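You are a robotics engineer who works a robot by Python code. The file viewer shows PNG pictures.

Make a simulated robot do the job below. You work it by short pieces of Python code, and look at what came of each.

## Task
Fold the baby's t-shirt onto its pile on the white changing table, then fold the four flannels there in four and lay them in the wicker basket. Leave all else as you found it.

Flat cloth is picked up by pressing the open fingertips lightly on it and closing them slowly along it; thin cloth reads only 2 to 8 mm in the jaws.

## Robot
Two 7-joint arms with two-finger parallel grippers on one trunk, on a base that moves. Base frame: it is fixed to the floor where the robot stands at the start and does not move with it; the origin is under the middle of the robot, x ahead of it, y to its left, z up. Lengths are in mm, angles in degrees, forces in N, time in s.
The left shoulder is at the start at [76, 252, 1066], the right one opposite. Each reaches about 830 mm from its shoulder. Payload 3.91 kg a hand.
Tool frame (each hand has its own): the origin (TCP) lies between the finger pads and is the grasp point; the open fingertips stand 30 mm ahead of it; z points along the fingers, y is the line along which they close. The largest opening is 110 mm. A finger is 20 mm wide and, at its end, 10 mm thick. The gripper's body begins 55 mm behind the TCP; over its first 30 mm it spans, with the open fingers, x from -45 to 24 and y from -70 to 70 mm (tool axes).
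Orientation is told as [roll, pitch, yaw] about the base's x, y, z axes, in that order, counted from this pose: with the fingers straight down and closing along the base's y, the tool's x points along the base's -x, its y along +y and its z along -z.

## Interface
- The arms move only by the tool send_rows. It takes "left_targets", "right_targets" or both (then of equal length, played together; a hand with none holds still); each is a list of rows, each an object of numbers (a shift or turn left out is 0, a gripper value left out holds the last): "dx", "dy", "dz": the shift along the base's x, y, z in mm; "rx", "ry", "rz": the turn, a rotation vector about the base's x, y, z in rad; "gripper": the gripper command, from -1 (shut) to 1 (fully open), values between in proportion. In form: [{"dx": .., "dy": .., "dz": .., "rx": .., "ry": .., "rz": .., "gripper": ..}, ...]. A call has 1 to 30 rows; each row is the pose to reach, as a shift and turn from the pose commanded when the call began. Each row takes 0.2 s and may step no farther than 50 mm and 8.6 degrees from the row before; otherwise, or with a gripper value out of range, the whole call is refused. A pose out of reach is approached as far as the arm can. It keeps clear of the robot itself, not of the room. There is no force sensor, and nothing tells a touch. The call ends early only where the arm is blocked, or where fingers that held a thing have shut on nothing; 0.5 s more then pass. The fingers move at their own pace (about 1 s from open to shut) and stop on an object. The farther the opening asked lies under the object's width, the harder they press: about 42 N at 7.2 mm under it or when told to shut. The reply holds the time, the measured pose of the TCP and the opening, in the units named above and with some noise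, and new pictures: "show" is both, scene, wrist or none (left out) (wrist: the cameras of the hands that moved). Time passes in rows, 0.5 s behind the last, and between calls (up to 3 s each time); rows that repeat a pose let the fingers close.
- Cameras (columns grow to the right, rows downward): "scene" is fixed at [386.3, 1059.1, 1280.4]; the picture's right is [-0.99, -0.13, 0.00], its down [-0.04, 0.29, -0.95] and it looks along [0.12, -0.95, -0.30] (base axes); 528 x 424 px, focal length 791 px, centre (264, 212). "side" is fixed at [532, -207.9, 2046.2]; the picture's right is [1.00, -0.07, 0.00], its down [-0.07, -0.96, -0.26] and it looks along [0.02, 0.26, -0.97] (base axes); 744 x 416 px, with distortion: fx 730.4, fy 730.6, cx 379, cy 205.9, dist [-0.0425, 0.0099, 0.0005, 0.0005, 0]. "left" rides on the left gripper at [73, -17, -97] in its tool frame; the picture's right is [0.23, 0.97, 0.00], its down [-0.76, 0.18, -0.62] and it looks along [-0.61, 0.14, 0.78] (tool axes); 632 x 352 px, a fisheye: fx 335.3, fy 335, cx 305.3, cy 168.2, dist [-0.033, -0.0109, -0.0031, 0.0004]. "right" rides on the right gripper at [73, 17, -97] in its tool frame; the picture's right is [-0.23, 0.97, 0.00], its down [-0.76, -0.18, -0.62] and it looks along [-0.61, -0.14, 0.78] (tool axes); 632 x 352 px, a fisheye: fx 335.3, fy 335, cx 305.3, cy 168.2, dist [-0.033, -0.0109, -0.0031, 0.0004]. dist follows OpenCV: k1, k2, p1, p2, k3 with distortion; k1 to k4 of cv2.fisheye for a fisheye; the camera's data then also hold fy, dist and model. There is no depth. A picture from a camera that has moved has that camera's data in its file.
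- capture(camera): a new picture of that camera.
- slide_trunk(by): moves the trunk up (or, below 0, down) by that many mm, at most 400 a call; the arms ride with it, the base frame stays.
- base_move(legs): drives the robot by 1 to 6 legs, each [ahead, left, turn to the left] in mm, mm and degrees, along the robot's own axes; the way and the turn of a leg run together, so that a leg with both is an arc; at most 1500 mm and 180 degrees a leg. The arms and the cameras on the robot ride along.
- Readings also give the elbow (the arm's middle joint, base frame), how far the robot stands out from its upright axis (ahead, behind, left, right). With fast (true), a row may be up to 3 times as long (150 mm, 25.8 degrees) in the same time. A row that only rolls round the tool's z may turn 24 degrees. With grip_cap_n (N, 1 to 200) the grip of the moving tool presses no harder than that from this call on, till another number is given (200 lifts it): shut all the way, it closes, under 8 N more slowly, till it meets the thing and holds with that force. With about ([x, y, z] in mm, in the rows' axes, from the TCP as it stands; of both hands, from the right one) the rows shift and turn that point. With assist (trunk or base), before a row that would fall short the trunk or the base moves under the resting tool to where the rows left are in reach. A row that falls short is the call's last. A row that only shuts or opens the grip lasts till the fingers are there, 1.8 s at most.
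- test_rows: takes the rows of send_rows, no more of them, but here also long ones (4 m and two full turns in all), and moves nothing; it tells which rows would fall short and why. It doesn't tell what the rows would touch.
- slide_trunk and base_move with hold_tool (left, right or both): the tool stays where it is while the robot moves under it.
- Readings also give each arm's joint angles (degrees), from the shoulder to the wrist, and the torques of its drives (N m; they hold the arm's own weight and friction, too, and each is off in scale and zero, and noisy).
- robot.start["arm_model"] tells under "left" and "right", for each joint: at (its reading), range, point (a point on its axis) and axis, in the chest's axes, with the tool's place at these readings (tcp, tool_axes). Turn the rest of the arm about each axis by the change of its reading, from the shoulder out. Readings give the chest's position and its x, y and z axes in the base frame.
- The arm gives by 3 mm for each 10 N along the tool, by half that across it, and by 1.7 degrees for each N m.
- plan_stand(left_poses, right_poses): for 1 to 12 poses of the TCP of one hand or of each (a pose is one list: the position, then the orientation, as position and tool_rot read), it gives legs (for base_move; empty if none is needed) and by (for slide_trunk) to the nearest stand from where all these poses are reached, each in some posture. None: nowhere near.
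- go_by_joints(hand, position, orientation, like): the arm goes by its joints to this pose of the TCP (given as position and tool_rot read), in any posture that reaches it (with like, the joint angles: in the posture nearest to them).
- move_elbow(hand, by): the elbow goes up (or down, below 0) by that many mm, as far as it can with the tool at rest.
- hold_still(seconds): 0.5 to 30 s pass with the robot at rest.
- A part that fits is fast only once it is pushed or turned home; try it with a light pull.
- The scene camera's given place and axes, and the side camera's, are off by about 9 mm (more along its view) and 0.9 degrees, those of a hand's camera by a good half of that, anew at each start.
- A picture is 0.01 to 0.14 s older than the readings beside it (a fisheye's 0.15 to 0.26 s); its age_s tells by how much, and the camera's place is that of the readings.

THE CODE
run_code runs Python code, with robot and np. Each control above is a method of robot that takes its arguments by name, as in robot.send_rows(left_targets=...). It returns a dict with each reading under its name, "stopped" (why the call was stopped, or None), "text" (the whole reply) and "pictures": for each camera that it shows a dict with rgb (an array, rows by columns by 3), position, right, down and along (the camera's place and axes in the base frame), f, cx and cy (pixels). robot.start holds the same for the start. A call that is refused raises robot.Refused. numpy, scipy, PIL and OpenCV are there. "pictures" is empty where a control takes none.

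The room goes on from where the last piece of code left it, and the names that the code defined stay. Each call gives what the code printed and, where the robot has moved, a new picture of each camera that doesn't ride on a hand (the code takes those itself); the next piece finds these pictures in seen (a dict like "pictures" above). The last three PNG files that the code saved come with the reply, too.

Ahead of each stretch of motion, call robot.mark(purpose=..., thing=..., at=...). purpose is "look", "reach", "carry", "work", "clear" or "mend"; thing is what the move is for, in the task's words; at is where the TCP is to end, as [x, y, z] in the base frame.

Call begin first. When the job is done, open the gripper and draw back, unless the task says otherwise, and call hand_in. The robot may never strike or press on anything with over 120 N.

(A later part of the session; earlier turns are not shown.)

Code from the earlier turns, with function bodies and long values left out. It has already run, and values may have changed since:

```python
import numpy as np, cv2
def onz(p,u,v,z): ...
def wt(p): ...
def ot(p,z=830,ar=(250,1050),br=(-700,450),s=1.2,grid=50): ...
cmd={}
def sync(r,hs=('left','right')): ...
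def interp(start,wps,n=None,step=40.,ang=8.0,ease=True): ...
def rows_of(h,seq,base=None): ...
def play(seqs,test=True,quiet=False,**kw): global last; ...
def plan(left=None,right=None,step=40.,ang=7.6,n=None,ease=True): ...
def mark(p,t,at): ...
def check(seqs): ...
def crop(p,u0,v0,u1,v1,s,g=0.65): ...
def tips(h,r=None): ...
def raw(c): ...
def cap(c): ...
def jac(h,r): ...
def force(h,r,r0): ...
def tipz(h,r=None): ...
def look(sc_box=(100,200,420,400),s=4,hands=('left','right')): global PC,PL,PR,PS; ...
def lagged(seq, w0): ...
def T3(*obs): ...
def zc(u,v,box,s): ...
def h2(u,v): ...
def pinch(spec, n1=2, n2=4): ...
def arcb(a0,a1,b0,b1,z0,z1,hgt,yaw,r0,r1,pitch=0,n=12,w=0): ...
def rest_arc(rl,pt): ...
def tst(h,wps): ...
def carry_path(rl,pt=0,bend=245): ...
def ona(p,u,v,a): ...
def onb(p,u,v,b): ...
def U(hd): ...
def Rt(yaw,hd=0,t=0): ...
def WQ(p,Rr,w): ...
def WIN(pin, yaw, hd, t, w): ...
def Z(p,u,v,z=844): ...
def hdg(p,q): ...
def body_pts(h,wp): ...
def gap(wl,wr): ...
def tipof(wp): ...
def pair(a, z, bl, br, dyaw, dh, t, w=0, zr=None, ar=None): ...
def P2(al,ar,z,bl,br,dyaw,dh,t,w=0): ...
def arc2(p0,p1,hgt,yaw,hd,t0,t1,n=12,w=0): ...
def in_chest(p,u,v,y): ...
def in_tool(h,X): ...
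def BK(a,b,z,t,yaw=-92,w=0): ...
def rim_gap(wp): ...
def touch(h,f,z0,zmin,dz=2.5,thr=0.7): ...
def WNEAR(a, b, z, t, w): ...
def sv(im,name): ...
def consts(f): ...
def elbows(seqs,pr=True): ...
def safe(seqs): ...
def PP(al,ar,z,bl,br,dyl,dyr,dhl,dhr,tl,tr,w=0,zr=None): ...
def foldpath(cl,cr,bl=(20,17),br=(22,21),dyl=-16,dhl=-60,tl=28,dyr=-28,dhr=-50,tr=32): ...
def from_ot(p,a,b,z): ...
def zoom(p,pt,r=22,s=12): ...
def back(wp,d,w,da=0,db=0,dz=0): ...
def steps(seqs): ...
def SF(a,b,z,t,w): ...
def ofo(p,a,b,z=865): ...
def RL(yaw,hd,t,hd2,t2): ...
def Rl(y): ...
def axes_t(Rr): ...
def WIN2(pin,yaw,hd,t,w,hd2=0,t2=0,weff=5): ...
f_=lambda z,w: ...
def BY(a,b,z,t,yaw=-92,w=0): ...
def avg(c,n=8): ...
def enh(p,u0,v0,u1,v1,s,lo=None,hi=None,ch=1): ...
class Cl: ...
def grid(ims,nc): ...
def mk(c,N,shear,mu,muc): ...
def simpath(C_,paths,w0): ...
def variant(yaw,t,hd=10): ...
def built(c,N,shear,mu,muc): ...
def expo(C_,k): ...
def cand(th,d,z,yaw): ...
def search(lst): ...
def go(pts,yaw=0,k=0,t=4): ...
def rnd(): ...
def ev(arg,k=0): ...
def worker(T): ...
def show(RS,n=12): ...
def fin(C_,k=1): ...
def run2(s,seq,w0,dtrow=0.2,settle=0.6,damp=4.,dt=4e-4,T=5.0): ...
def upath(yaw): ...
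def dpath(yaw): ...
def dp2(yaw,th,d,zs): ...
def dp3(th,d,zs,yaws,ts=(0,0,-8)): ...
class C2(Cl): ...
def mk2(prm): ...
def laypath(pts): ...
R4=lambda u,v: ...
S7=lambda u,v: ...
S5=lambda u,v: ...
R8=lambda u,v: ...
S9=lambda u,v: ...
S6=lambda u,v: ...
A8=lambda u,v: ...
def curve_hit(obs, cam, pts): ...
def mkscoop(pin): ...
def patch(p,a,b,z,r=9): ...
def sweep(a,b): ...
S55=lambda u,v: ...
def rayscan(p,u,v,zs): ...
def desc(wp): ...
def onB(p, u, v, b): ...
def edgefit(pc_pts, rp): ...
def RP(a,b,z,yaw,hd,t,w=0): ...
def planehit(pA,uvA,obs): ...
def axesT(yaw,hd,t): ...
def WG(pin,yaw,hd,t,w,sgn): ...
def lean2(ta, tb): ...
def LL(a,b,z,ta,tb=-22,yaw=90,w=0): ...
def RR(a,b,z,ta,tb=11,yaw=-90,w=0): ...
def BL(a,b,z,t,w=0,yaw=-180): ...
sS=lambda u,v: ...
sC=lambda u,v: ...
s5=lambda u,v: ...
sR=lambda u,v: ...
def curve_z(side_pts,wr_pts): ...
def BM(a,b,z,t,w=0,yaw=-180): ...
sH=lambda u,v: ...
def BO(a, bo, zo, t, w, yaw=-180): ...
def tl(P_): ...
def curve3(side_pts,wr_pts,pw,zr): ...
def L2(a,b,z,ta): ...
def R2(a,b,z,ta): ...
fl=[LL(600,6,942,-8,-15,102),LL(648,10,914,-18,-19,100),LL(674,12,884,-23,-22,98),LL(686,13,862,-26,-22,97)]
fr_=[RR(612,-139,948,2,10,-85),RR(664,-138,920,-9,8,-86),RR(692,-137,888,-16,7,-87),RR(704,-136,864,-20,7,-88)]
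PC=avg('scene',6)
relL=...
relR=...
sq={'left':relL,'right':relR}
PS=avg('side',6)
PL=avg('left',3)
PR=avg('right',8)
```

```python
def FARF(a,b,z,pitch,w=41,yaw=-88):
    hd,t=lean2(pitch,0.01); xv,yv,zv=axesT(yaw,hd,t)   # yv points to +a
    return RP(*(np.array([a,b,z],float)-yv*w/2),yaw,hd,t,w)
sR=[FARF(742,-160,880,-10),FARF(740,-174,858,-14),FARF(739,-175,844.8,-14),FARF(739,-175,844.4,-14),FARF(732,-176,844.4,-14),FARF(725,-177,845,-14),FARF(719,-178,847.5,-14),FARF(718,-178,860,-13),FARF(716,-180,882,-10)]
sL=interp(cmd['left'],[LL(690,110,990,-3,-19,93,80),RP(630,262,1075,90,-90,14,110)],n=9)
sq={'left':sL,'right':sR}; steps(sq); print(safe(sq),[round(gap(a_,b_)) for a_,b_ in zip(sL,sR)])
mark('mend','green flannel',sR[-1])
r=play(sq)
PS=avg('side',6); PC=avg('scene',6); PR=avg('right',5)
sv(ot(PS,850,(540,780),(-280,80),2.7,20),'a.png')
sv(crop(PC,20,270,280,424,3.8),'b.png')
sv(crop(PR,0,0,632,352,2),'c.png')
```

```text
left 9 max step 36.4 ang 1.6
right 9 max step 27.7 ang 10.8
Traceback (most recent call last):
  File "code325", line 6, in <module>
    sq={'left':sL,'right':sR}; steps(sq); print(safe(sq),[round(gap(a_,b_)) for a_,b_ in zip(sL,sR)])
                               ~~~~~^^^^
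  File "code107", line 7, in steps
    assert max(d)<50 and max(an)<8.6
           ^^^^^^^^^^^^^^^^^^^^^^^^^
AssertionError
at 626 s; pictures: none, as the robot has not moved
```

```python
sR=[RR(722,-149,897,-7,4.5,-89,41)]+sR
sL=interp(cmd['left'],[LL(690,110,990,-3,-19,93,80),RP(630,262,1075,90,-90,14,110)],n=10)
sq={'left':sL,'right':sR}; steps(sq); print(safe(sq),[round(gap(a_,b_)) for a_,b_ in zip(sL,sR)])
mark('mend','green flannel',sR[-1])
r=play(sq)
PS=avg('side',6); PC=avg('scene',6); PR=avg('right',5)
sv(ot(PS,850,(540,780),(-280,80),2.7,20),'a.png')
sv(crop(PC,20,270,280,424,3.8),'b.png')
sv(crop(PR,0,0,632,352,2),'c.png')
```

```text
left 10 max step 32.8 ang 1.5
right 10 max step 25.3 ang 5.4
None [72, 108, 155, 185, 214, 243, 273, 301, 323, 340]
 t=628.8 stop=None
  left: T[627.5, 270.1, 1104.3] w=109.8 q=[153, 48, -93, 99, -57, 95, -38] el=[421, 526, 1190] tq=[18.93, -3.71, 8.55, -2.51, 0.05, -0.19]
  right: T[700.6, -181.1, 915.6] w=41.4 q=[133, 42, -99, 93, -74, 94, -39] el=[524, -406, 1110] tq=[16.16, -1.26, 6.92, -0.8, 0.14, 0.06]
at 629 s; pictures: scene, side, a.png, b.png, c.png
```

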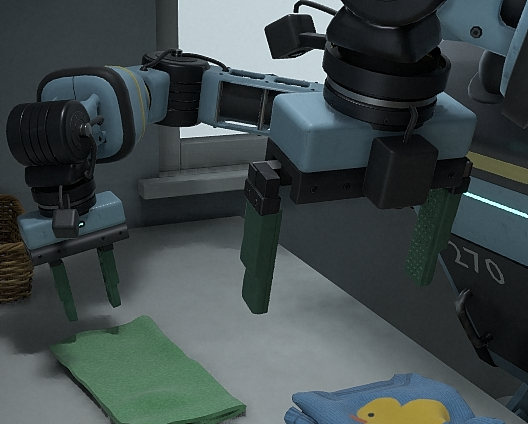

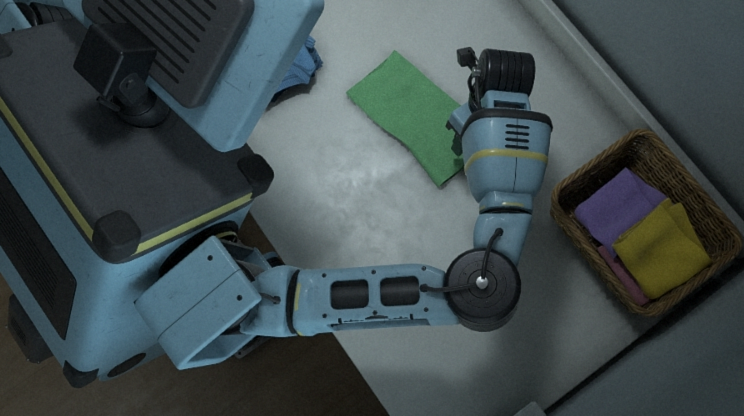

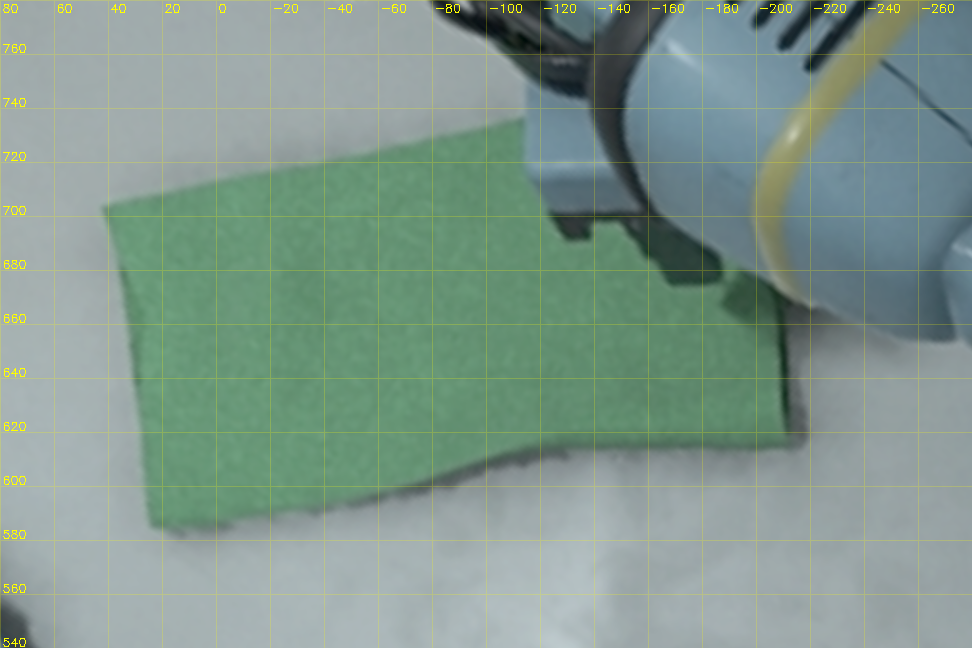

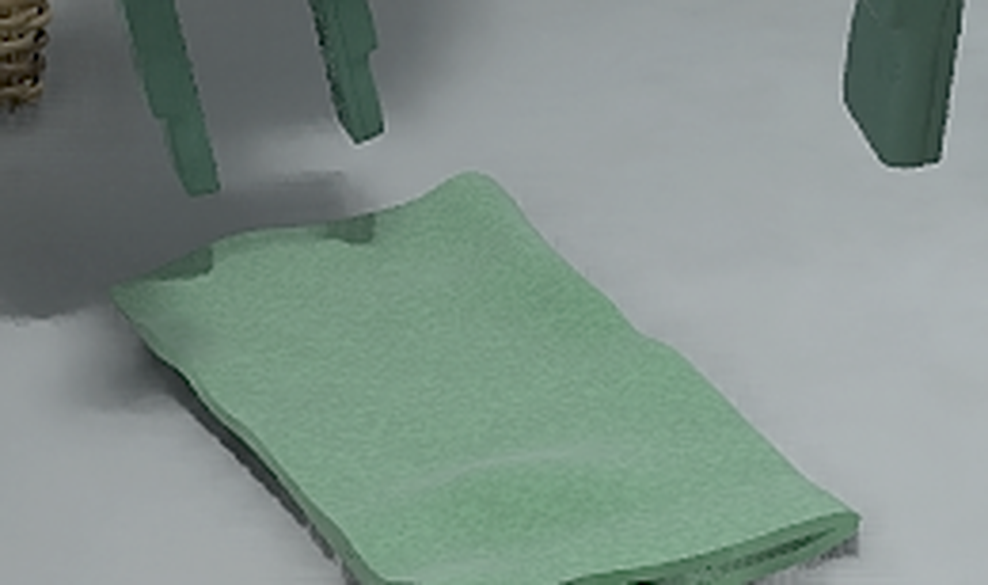

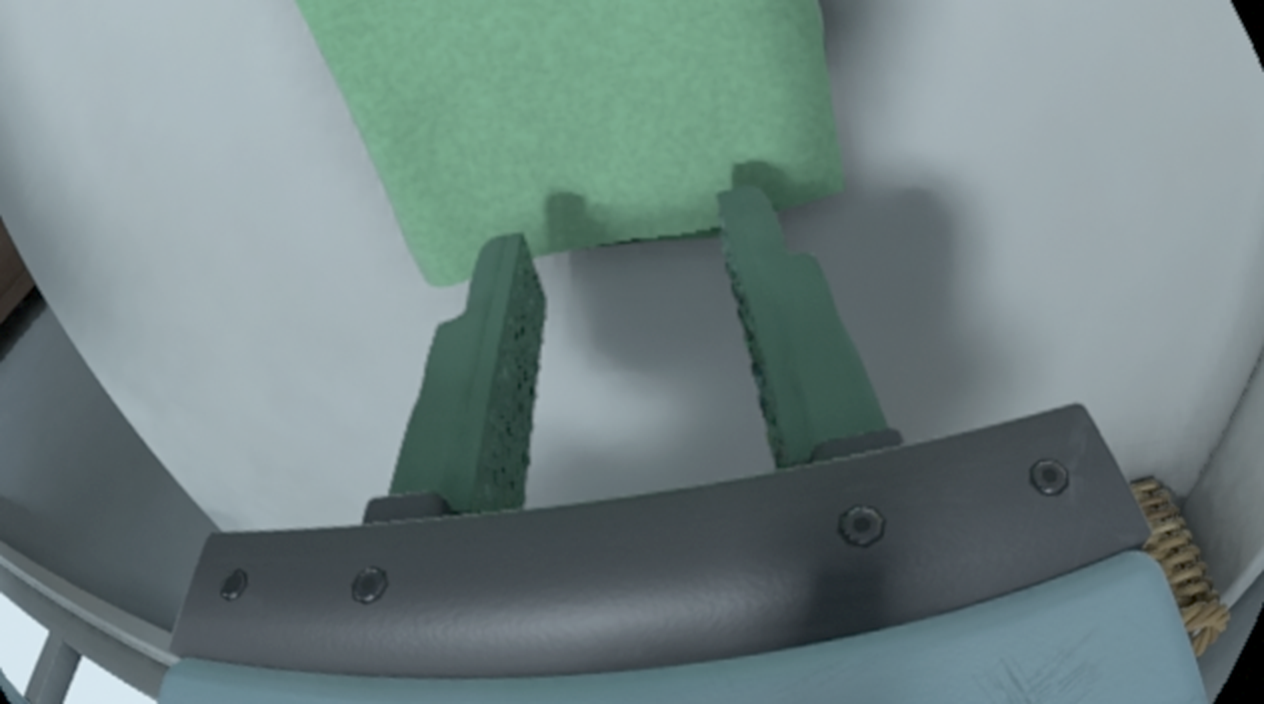

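```python
print(T3((PR,842/2,189/2),(PC,20+112/3.8,270+290/3.8)))
for nm,(u,v,z) in dict(up=(842,189,846),low=(700,236,843),upm=(640,238,849),fold=(432,286,856),far=(820,20,847)).items():
    print('R',nm,np.round(wt(onz(PR,u/2,v/2,z)),0))
```

```text
[ 746.5 -193.5  843.4] [0.4, 0.4]
[ 746.52039197 -193.45485271  843.43385903]
R up [ 747. -192.  846.]
R low [ 705. -207.  843.]
R upm [ 689. -202.  849.]
R fold [ 622. -208.  856.]
R far [ 744. -144.  847.]
at 629 s; pictures: none, as the robot has not moved
```

```python
Y,HD=-176,94
app=[RR(690,-186,900,-4,6,-130,41),WIN([678,-172,882],Y,HD,10,41)]
sq=plan(right=app,step=20,ang=7.2); steps(sq)
mark('mend','green flannel',app[-1])
r=play(sq)
PR=avg('right',6)
sv(crop(PR,0,0,632,352,2),'c.png')
```

```text
right 13 max step 5.2 ang 7.5
 t=631.7 stop=None
  left: T[627.6, 269.6, 1103.9] w=109.8 q=[153, 48, -93, 99, -57, 95, -38] el=[422, 525, 1190] tq=[19.83, -3.66, 9.06, -2.54, 0.16, -0.18]
  right: T[679.9, -198.0, 908.0] w=41.4 q=[136, 55, -102, 106, -76, 79, 49] el=[476, -461, 1110] tq=[14.24, -1.62, 7.77, -0.55, 0.11, -0.16]
at 632 s; pictures: scene, side, c.png
```

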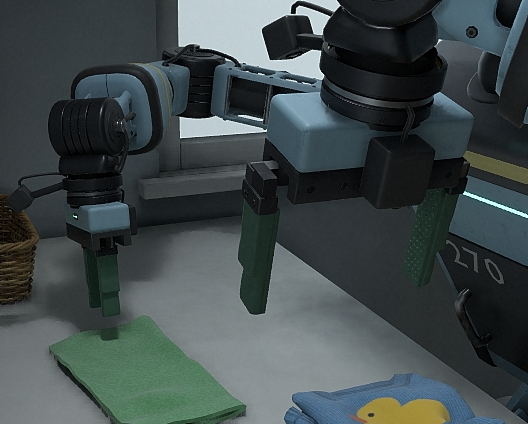

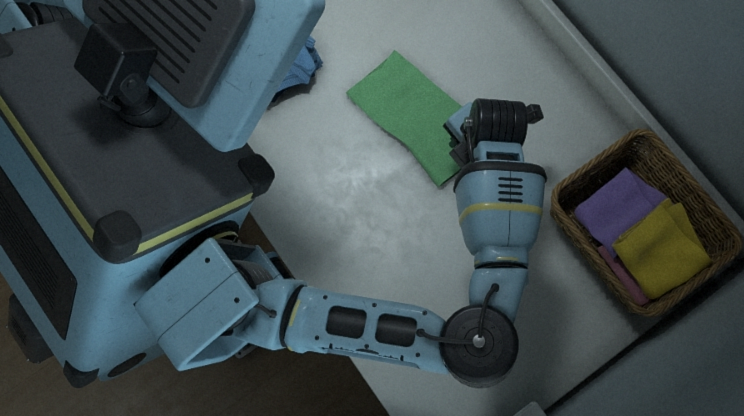

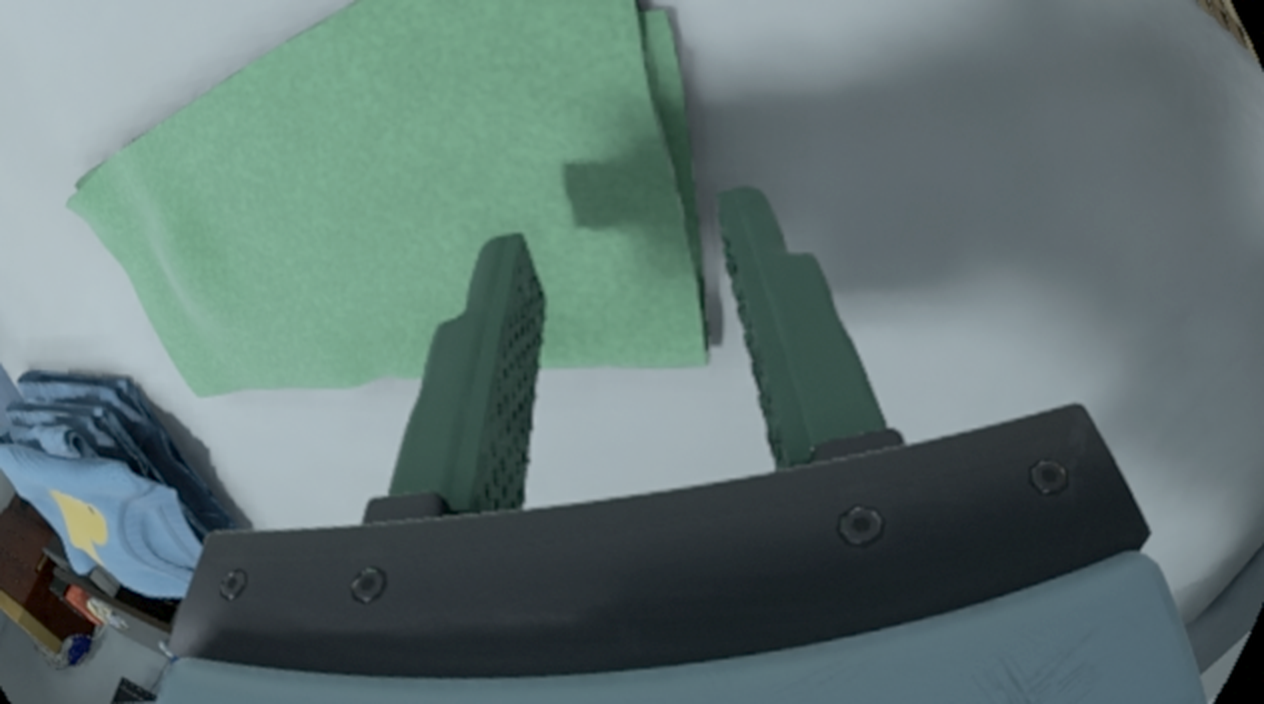

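```python
E=[wt(onz(PR,u/2,v/2,z)) for u,v,z in [(670,170,849),(692,170,843),(667,12,843),(707,365,856),(67,203,850),(130,275,850),(200,396,856)]]
print(np.round(E,0))
pin=[678,float(E[1][1])+30,847.5]
s_dn=plan(right=[WIN(pin,Y,HD,10,41)],step=14)['right']
cl=[WIN(pin,Y,HD,10,w) for w in (36,30,24,18,11,0,0)]
seq=list(s_dn)+lagged(cl,41)
mark('mend','green flannel',seq[-1])
try: r=play({'right':seq})
except RuntimeError as e: print(e)
PR=avg('right',4); PC=avg('scene',8)
sv(crop(PR,0,0,632,352,2),'b.png')
sv(enh(PC,30,260,200,400,5.5),'c.png')
```

```text
[[ 682. -199.  849.]
 [ 679. -203.  843.]
 [ 722. -203.  843.]
 [ 622. -203.  856.]
 [ 710.   53.  850.]
 [ 668.   31.  850.]
 [ 602.   25.  856.]]
 t=634.2 stop=None
  left: T[627.5, 269.8, 1103.7] w=109.8 q=[153, 48, -93, 99, -57, 95, -38] el=[422, 525, 1191] tq=[20.09, -3.05, 9.12, -2.97, 0.11, -0.15]
  right: T[678.5, -181.1, 877.5] w=4.9 q=[133, 52, -104, 107, -79, 75, 51] el=[487, -452, 1101] tq=[14.02, -1.53, 6.1, -0.31, 0.05, -0.1]
at 634 s; pictures: scene, side, b.png, c.png
```

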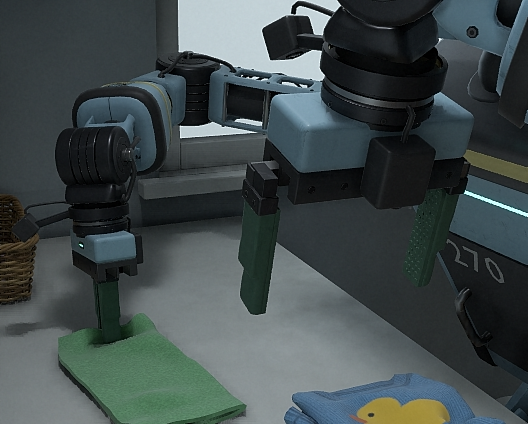

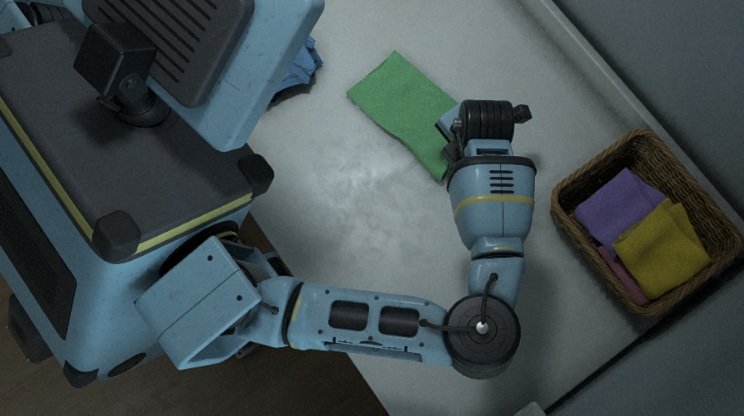

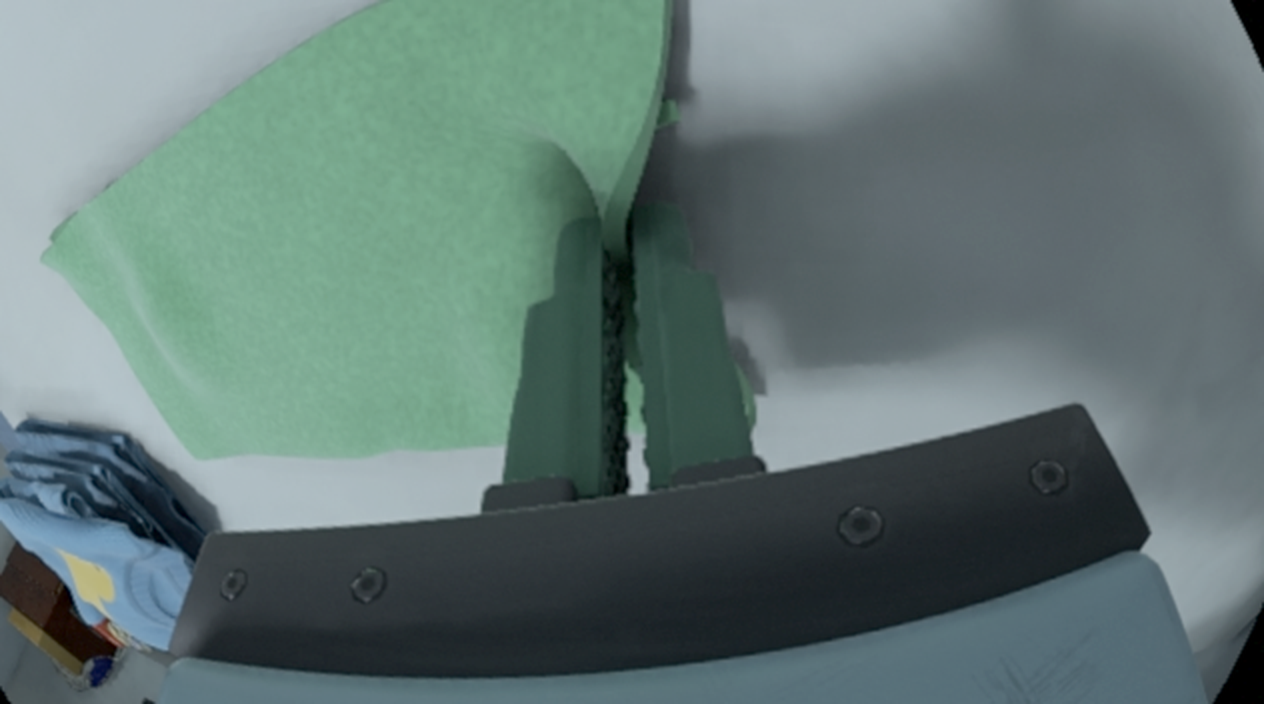

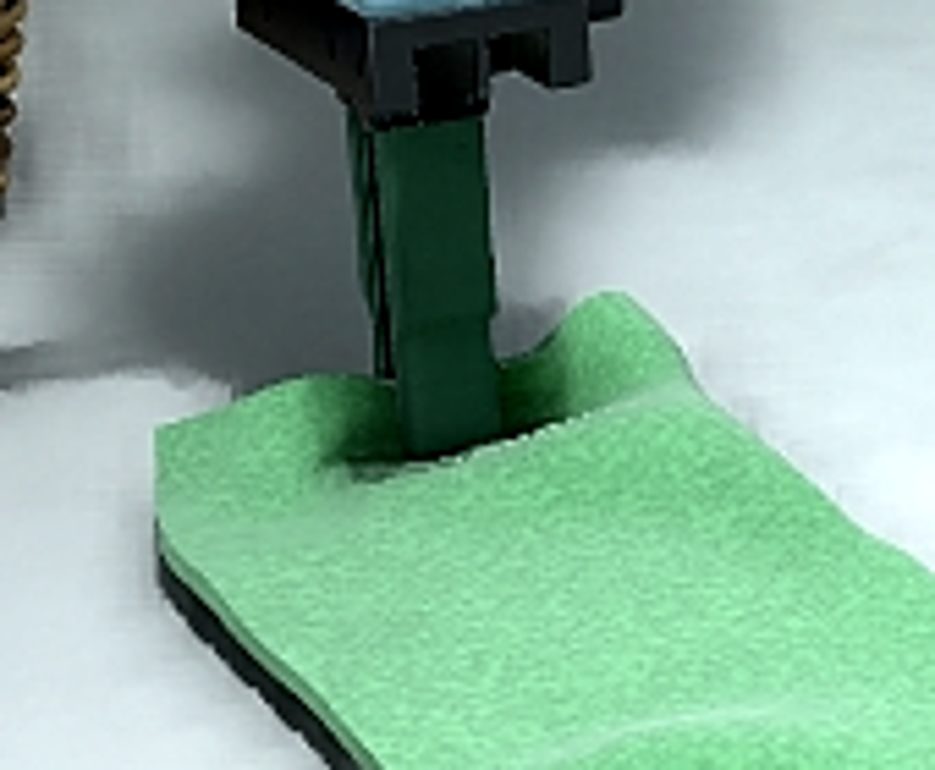

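```python
p0=tipof(cmd['right'])
base=arc2(p0,(657,-14,873),72,Y,HD,10,-30,14)
arc=[]
for i,w_ in enumerate(base):
    f=(i+1)/len(base); arc.append(RP(*tipof(w_),Y+5*f,HD+5*f,10-40*f))
sq={'right':arc}; steps(sq); print(safe(sq),min(round(gap(cmd['left'],b_)) for b_ in arc))
mark('mend','green flannel',arc[-1])
r=play(sq)
Y,HD=-171,99
PR=avg('right',4); PC=avg('scene',8); PS=avg('side',5)
sv(crop(PR,0,0,632,352,2),'b.png')
sv(enh(PC,70,310,260,424,5.5),'c.png')
sv(ot(PS,849,(560,800),(-160,80),3.4,20),'a.png')
```

```text
right 14 max step 20.0 ang 2.9
None 91
 t=637.5 stop=None
  left: T[627.6, 269.7, 1103.8] w=109.8 q=[153, 48, -93, 99, -57, 95, -38] el=[422, 525, 1191] tq=[19.99, -3.07, 8.96, -2.87, 0.09, -0.16]
  right: T[654.7, 0.8, 898.5] w=4.6 q=[140, 3, -112, 89, -80, 100, 74] el=[572, -192, 1155] tq=[16.77, 2.03, 5.31, -2.4, -0.3, 0.69]
at 637 s; pictures: scene, side, b.png, c.png, a.png
```

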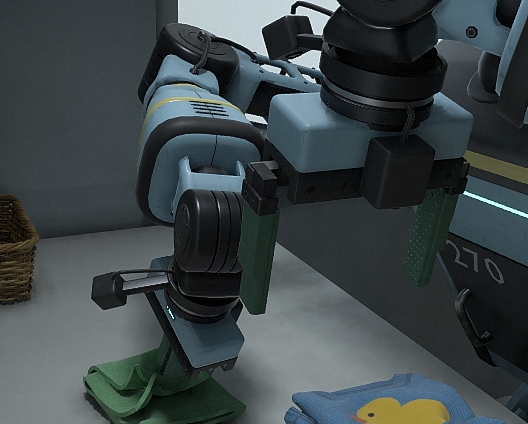

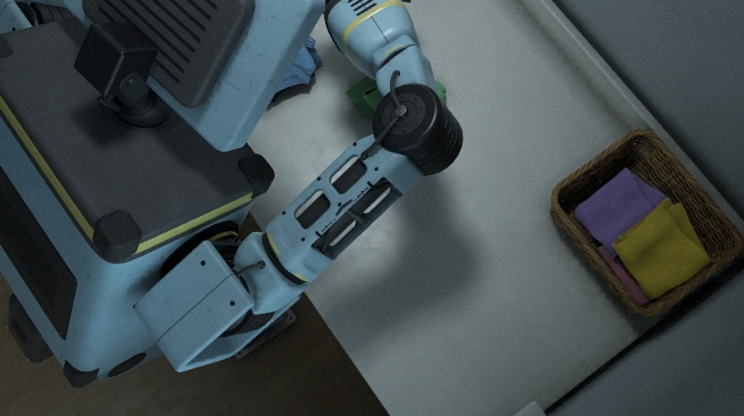

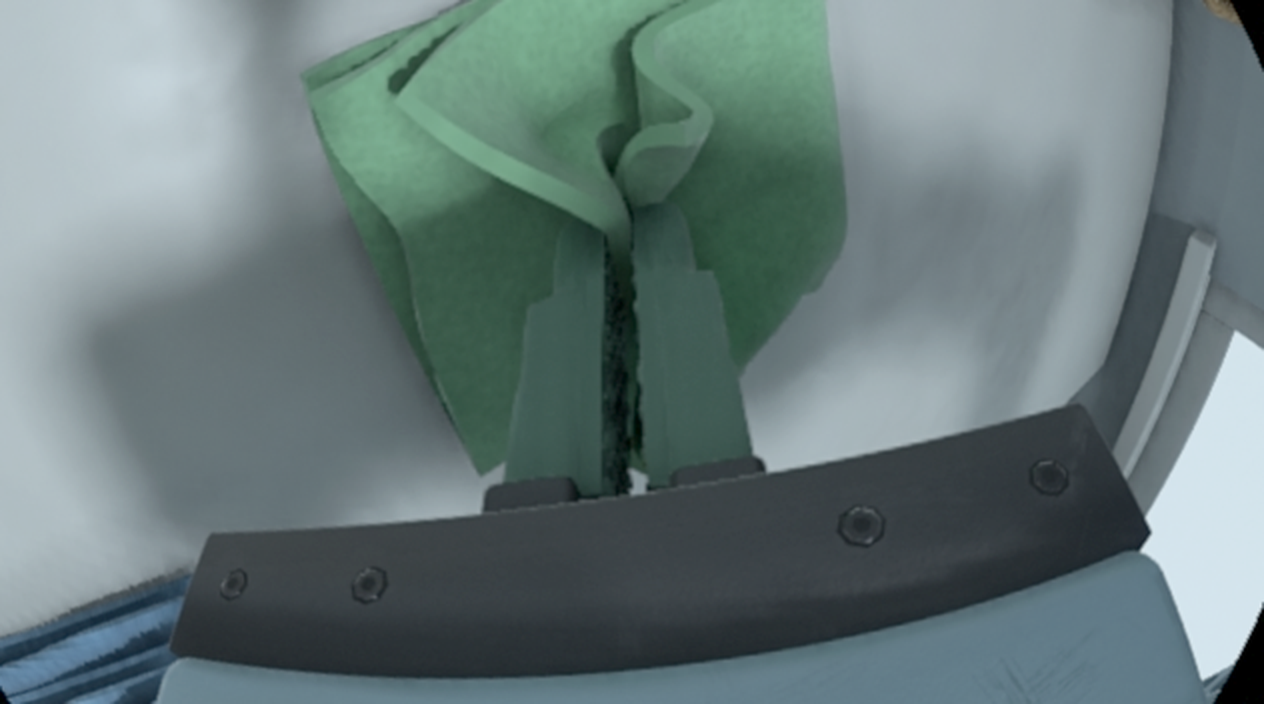

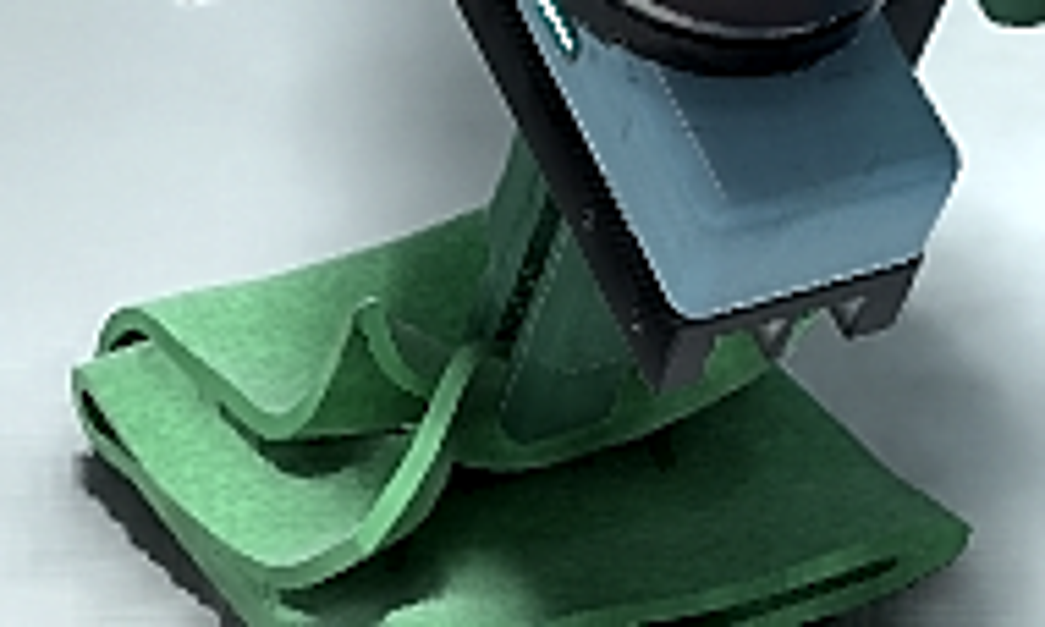

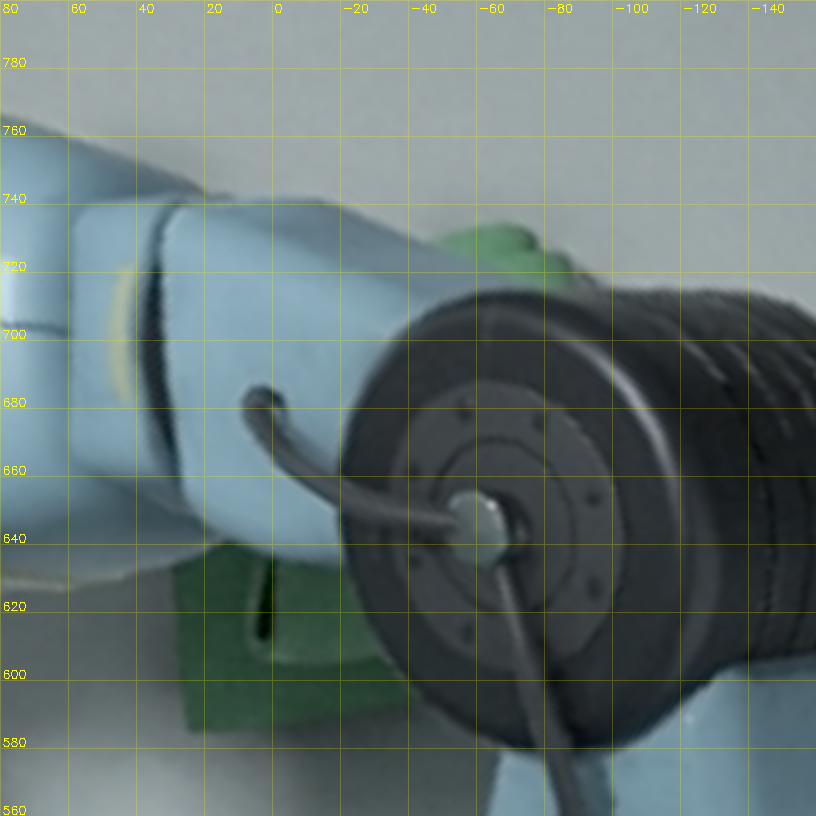

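```python
seq=[SF(651,-12,873,-31,0),SF(647,-9,873,-31,10),SF(646,-3,872,-29,22),SF(644,8,871,-26,28),SF(642,22,870,-23,30),SF(640,36,871,-20,32),SF(639,46,880,-17,38),SF(640,44,895,-15,48),SF(643,30,902,-13,58)]
sq={'right':seq}; steps(sq); print(safe(sq),min(round(gap(cmd['left'],b_)) for b_ in seq))
print(min(float(np.min(np.array([p for p in (lambda q:q[0] if isinstance(q,tuple) else q)(body_pts('right',w))])[:,2])) for w in seq) if False else '')
mark('mend','green flannel',seq[-1])
r=play(sq)
PR=avg('right',5); PC=avg('scene',8); PS=avg('side',5)
sv(crop(PR,0,0,632,352,2),'b.png')
sv(enh(PC,70,310,260,424,5.5),'c.png')
sv(ot(PS,856,(560,800),(-160,80),3.4,20),'a.png')
```

```text
right 9 max step 17.0 ang 3.0
None 75

 t=639.7 stop=None
  left: T[627.7, 269.9, 1103.6] w=109.8 q=[153, 48, -93, 99, -57, 95, -38] el=[421, 525, 1190] tq=[19.94, -3.48, 9.0, -2.91, 0.11, -0.11]
  right: T[642.1, 36.7, 931.2] w=57.4 q=[139, 8, -102, 92, -76, 93, 75] el=[572, -221, 1159] tq=[16.64, 1.67, 6.75, -1.01, -0.15, 0.11]
at 640 s; pictures: scene, side, b.png, c.png, a.png
```

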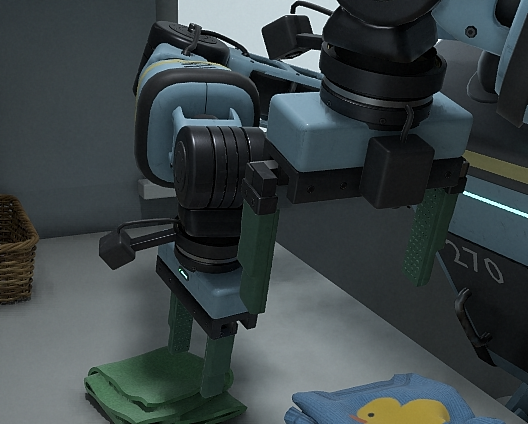

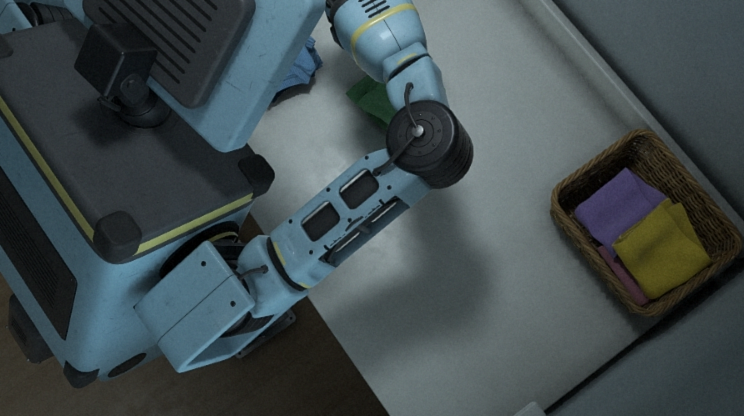

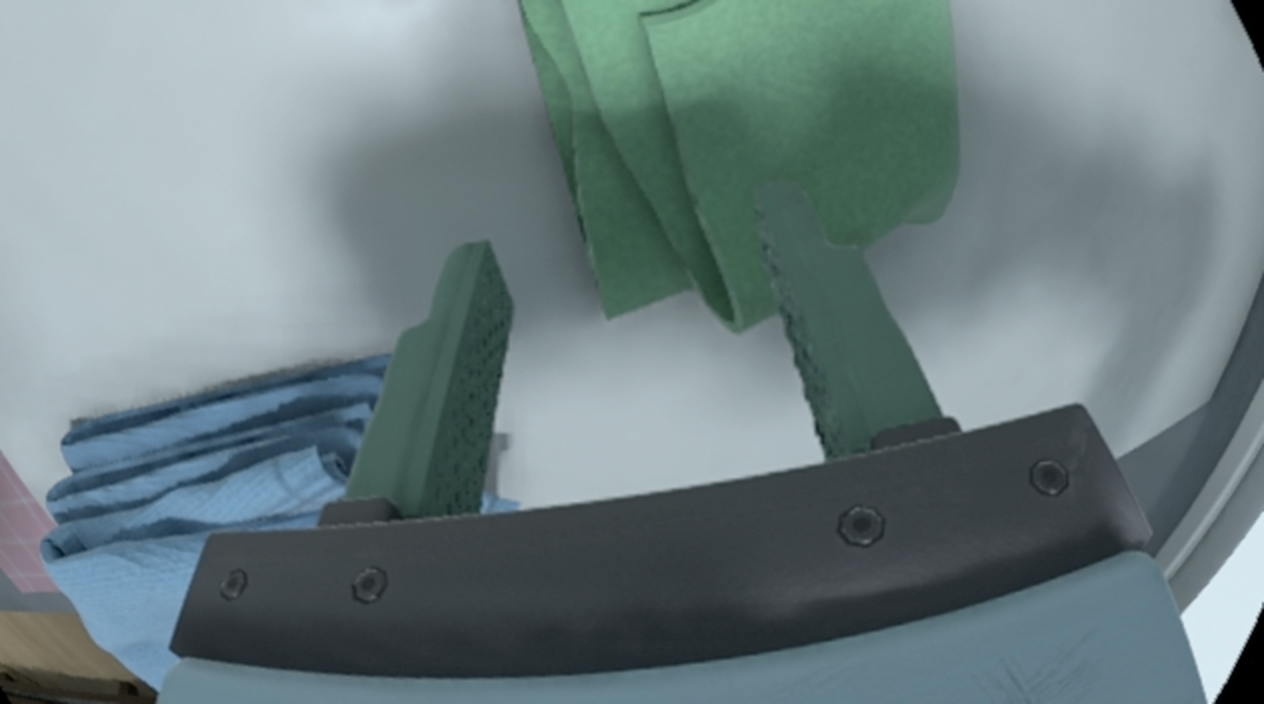

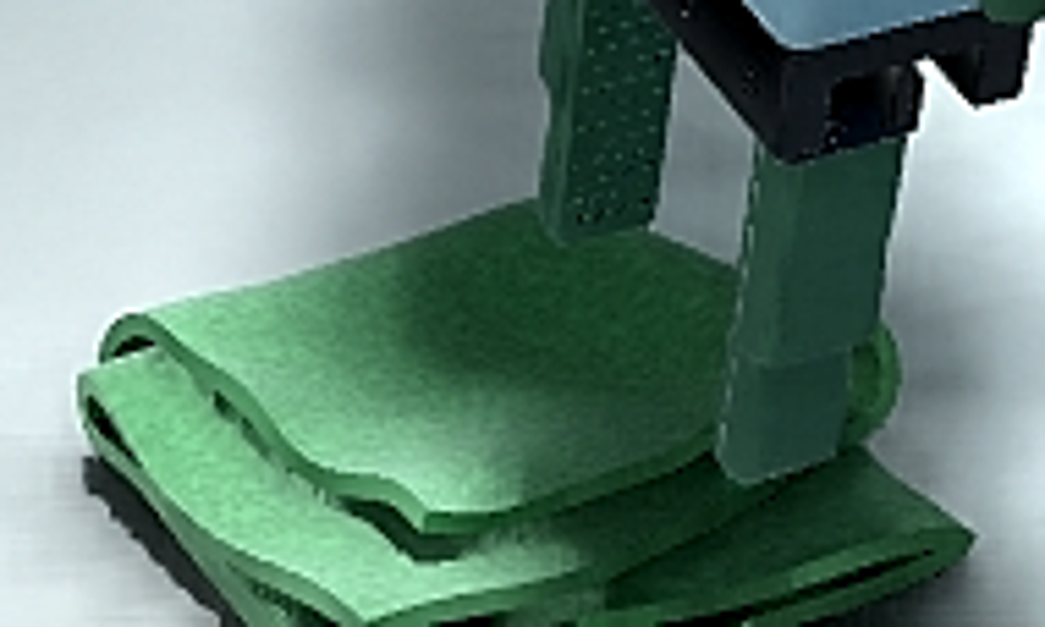

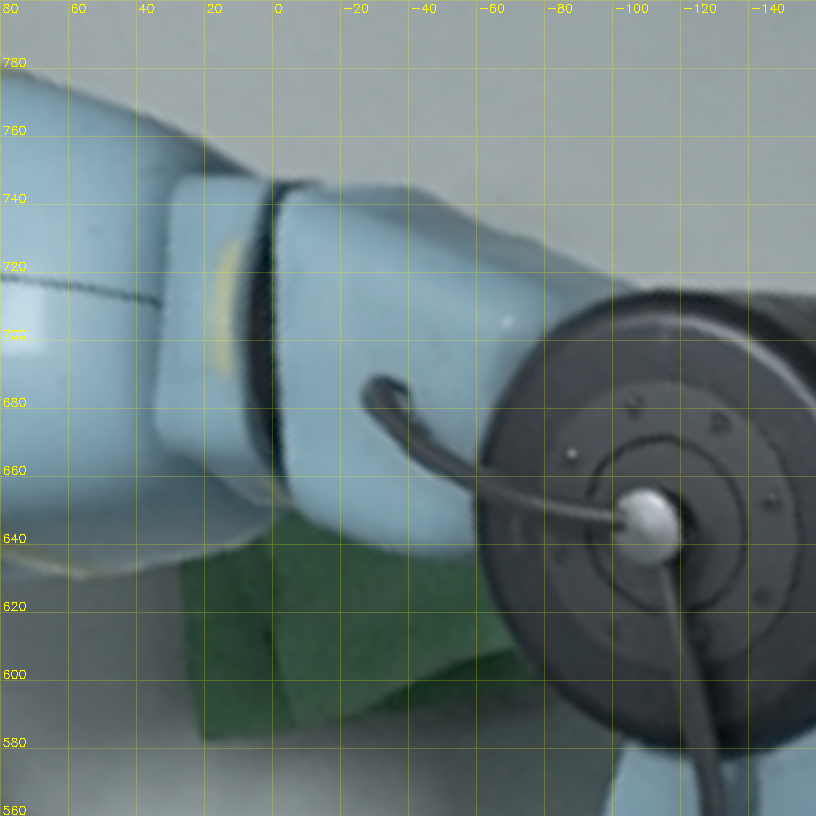

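```python
PR=avg('right',4); PS=avg('side',4); PC=avg('scene',4)
sv(crop(PR,0,0,632,352,2,1.0),'a.png')
sv(ot(PS,850,(540,780),(-140,100),3.5,20),'b.png')
```

```text
at 640 s; pictures: a.png, b.png
```

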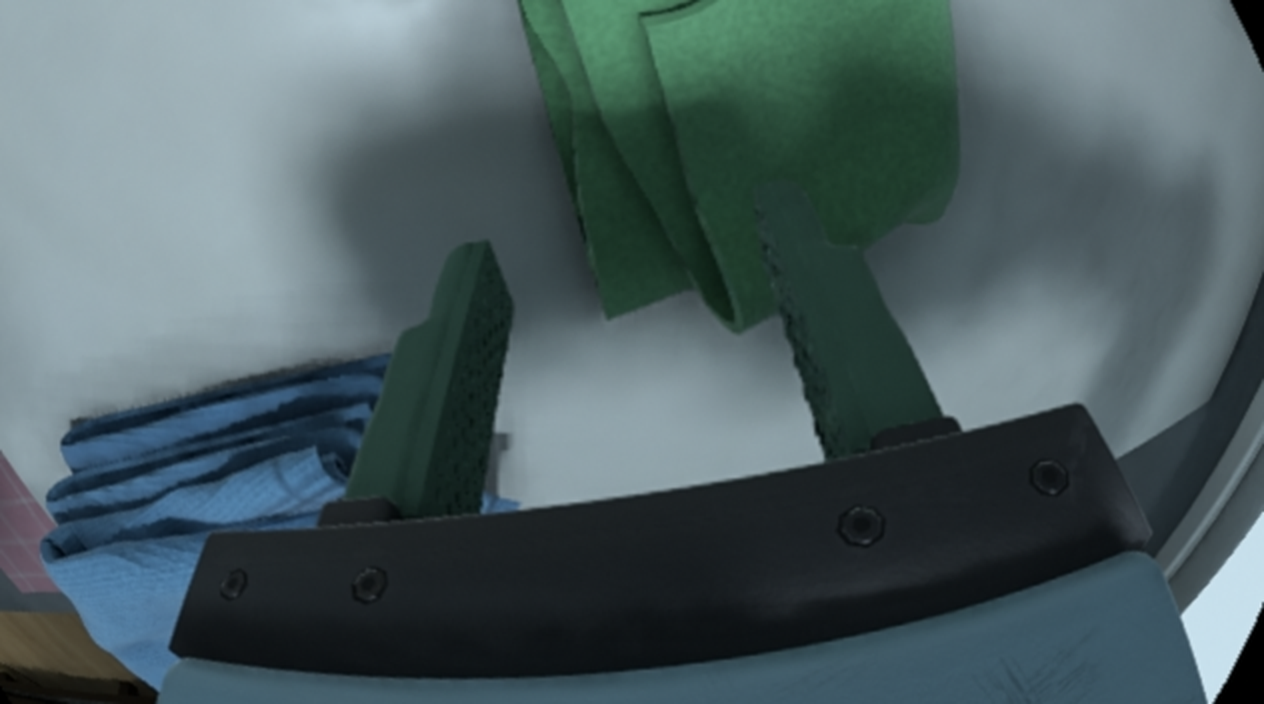

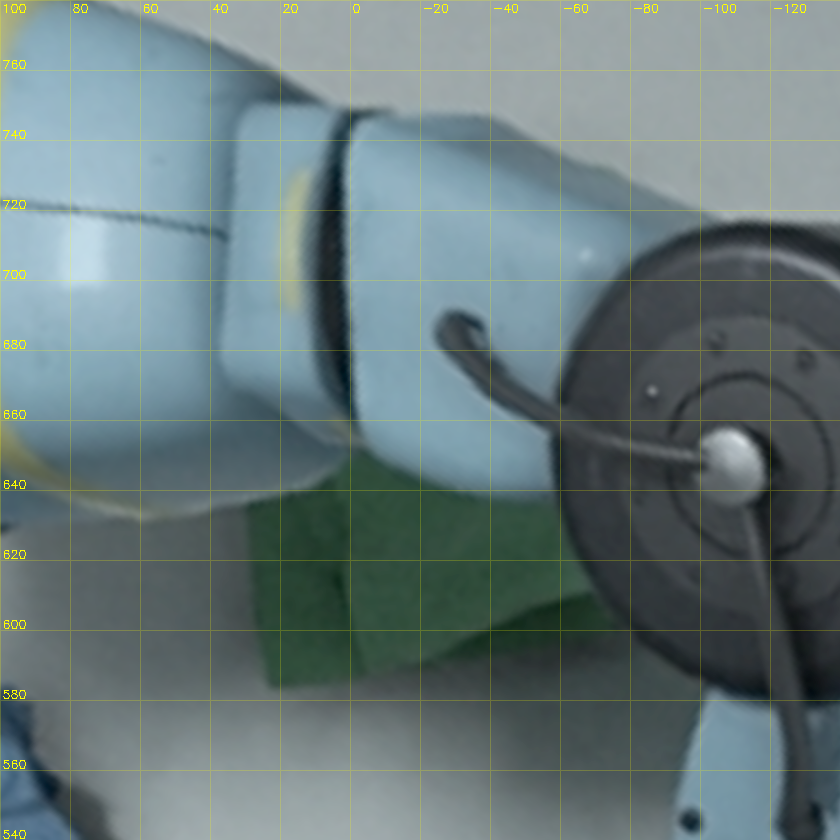

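```python
for name,z,pts in (('lower',845,[(520,0),(548,100),(575,200),(608,318),(690,290)]),('l2',848,[(530,20),(570,110)]),('l3',853,[(565,0),(600,110),(650,205),(690,280)]),('top',858,[(642,15),(665,110),(700,215),(737,330),(700,0)]),('nose',850,[(948,0),(958,100),(958,160),(940,220),(865,245)])):
    print(name,[wt(onz(PR,u/2,v/2,z)).round(0).tolist() for u,v in pts])
print(cmd['right'][0],tipof(cmd['right']),cmd['right'][2])
sv(crop(PC,120,150,400,330,4,0.8),'a.png')
sv(ot(PR,852,(540,780),(-140,100),3.5,20),'b.png')
```

```text
lower [[692.0, 43.0, 845.0], [662.0, 38.0, 845.0], [629.0, 34.0, 845.0], [583.0, 28.0, 845.0], [588.0, -1.0, 845.0]]
l2 [[686.0, 41.0, 848.0], [659.0, 33.0, 848.0]]
l3 [[691.0, 32.0, 853.0], [659.0, 25.0, 853.0], [627.0, 13.0, 853.0], [598.0, 1.0, 853.0]]
top [[686.0, 13.0, 858.0], [658.0, 8.0, 858.0], [624.0, -1.0, 858.0], [577.0, -14.0, 858.0], [688.0, -3.0, 858.0]]
nose [[688.0, -94.0, 850.0], [651.0, -102.0, 850.0], [627.0, -106.0, 850.0], [603.0, -101.0, 850.0], [597.0, -67.0, 850.0]]
[641.94429706  36.66544601 931.23110194] [643.  30. 902.] 58
at 640 s; pictures: a.png, b.png
```

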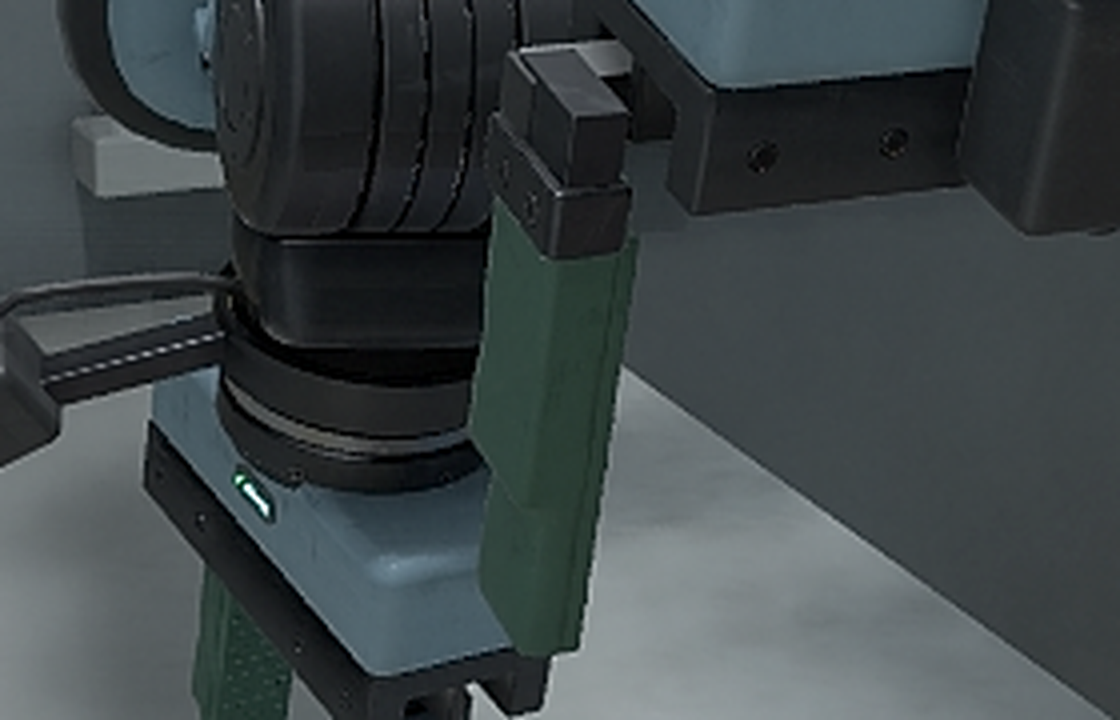

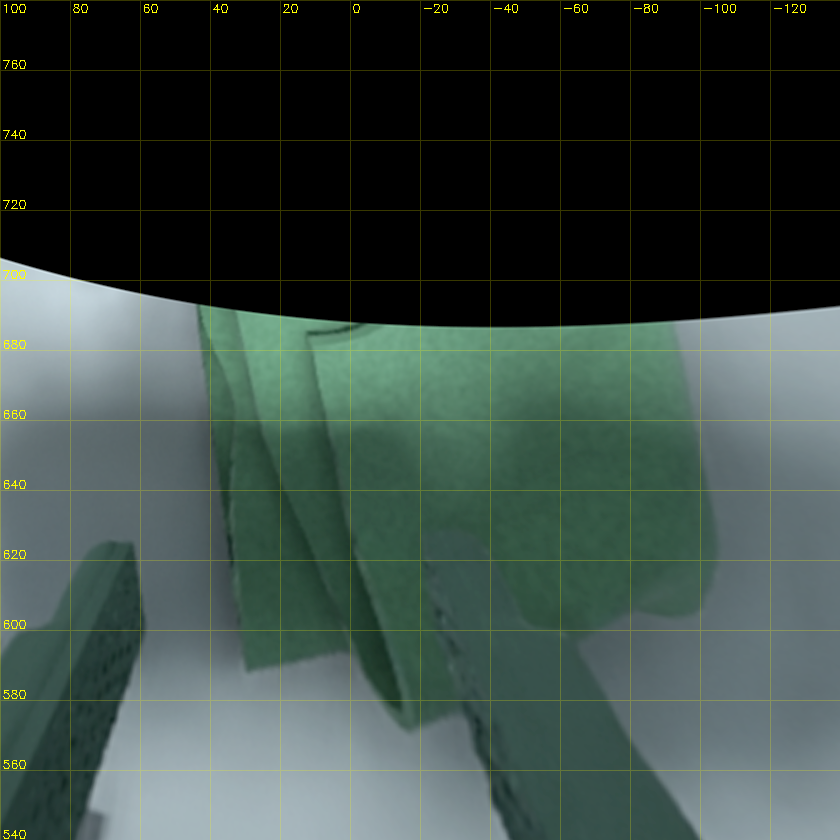

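```python
Y2,H2_=-171,-81
pin=[656,-13,853.5]
w1=WIN([655,-10,875],Y2,H2_,11.5,62); w2=WIN(pin,Y2,H2_,11.3,62)
print(tipof(w1),tipof(w2))
sq=plan(right=[w1,w2],step=14,ang=6); steps(sq); safe(sq)
mark('mend','green flannel',w2)
play(sq)
PR=avg('right',3)
sv(crop(PR,0,0,632,352,2,0.8),'a.png')
```

```text
[650.24788609  20.00366637 868.81959403] [651.24454018  17.02479161 847.42566953]
right 5 max step 12.5 ang 0.5
 t=641.1 stop=None
  left: T[627.6, 269.9, 1103.6] w=109.8 q=[153, 48, -93, 99, -57, 95, -38] el=[422, 525, 1191] tq=[19.87, -2.67, 8.87, -2.3, 0.15, -0.15]
  right: T[650.1, 22.8, 877.7] w=60.4 q=[135, 11, -106, 94, -81, 87, 74] el=[578, -234, 1133] tq=[16.86, 0.72, 6.11, -0.93, 0.04, 0.33]
at 641 s; pictures: scene, side, a.png
```

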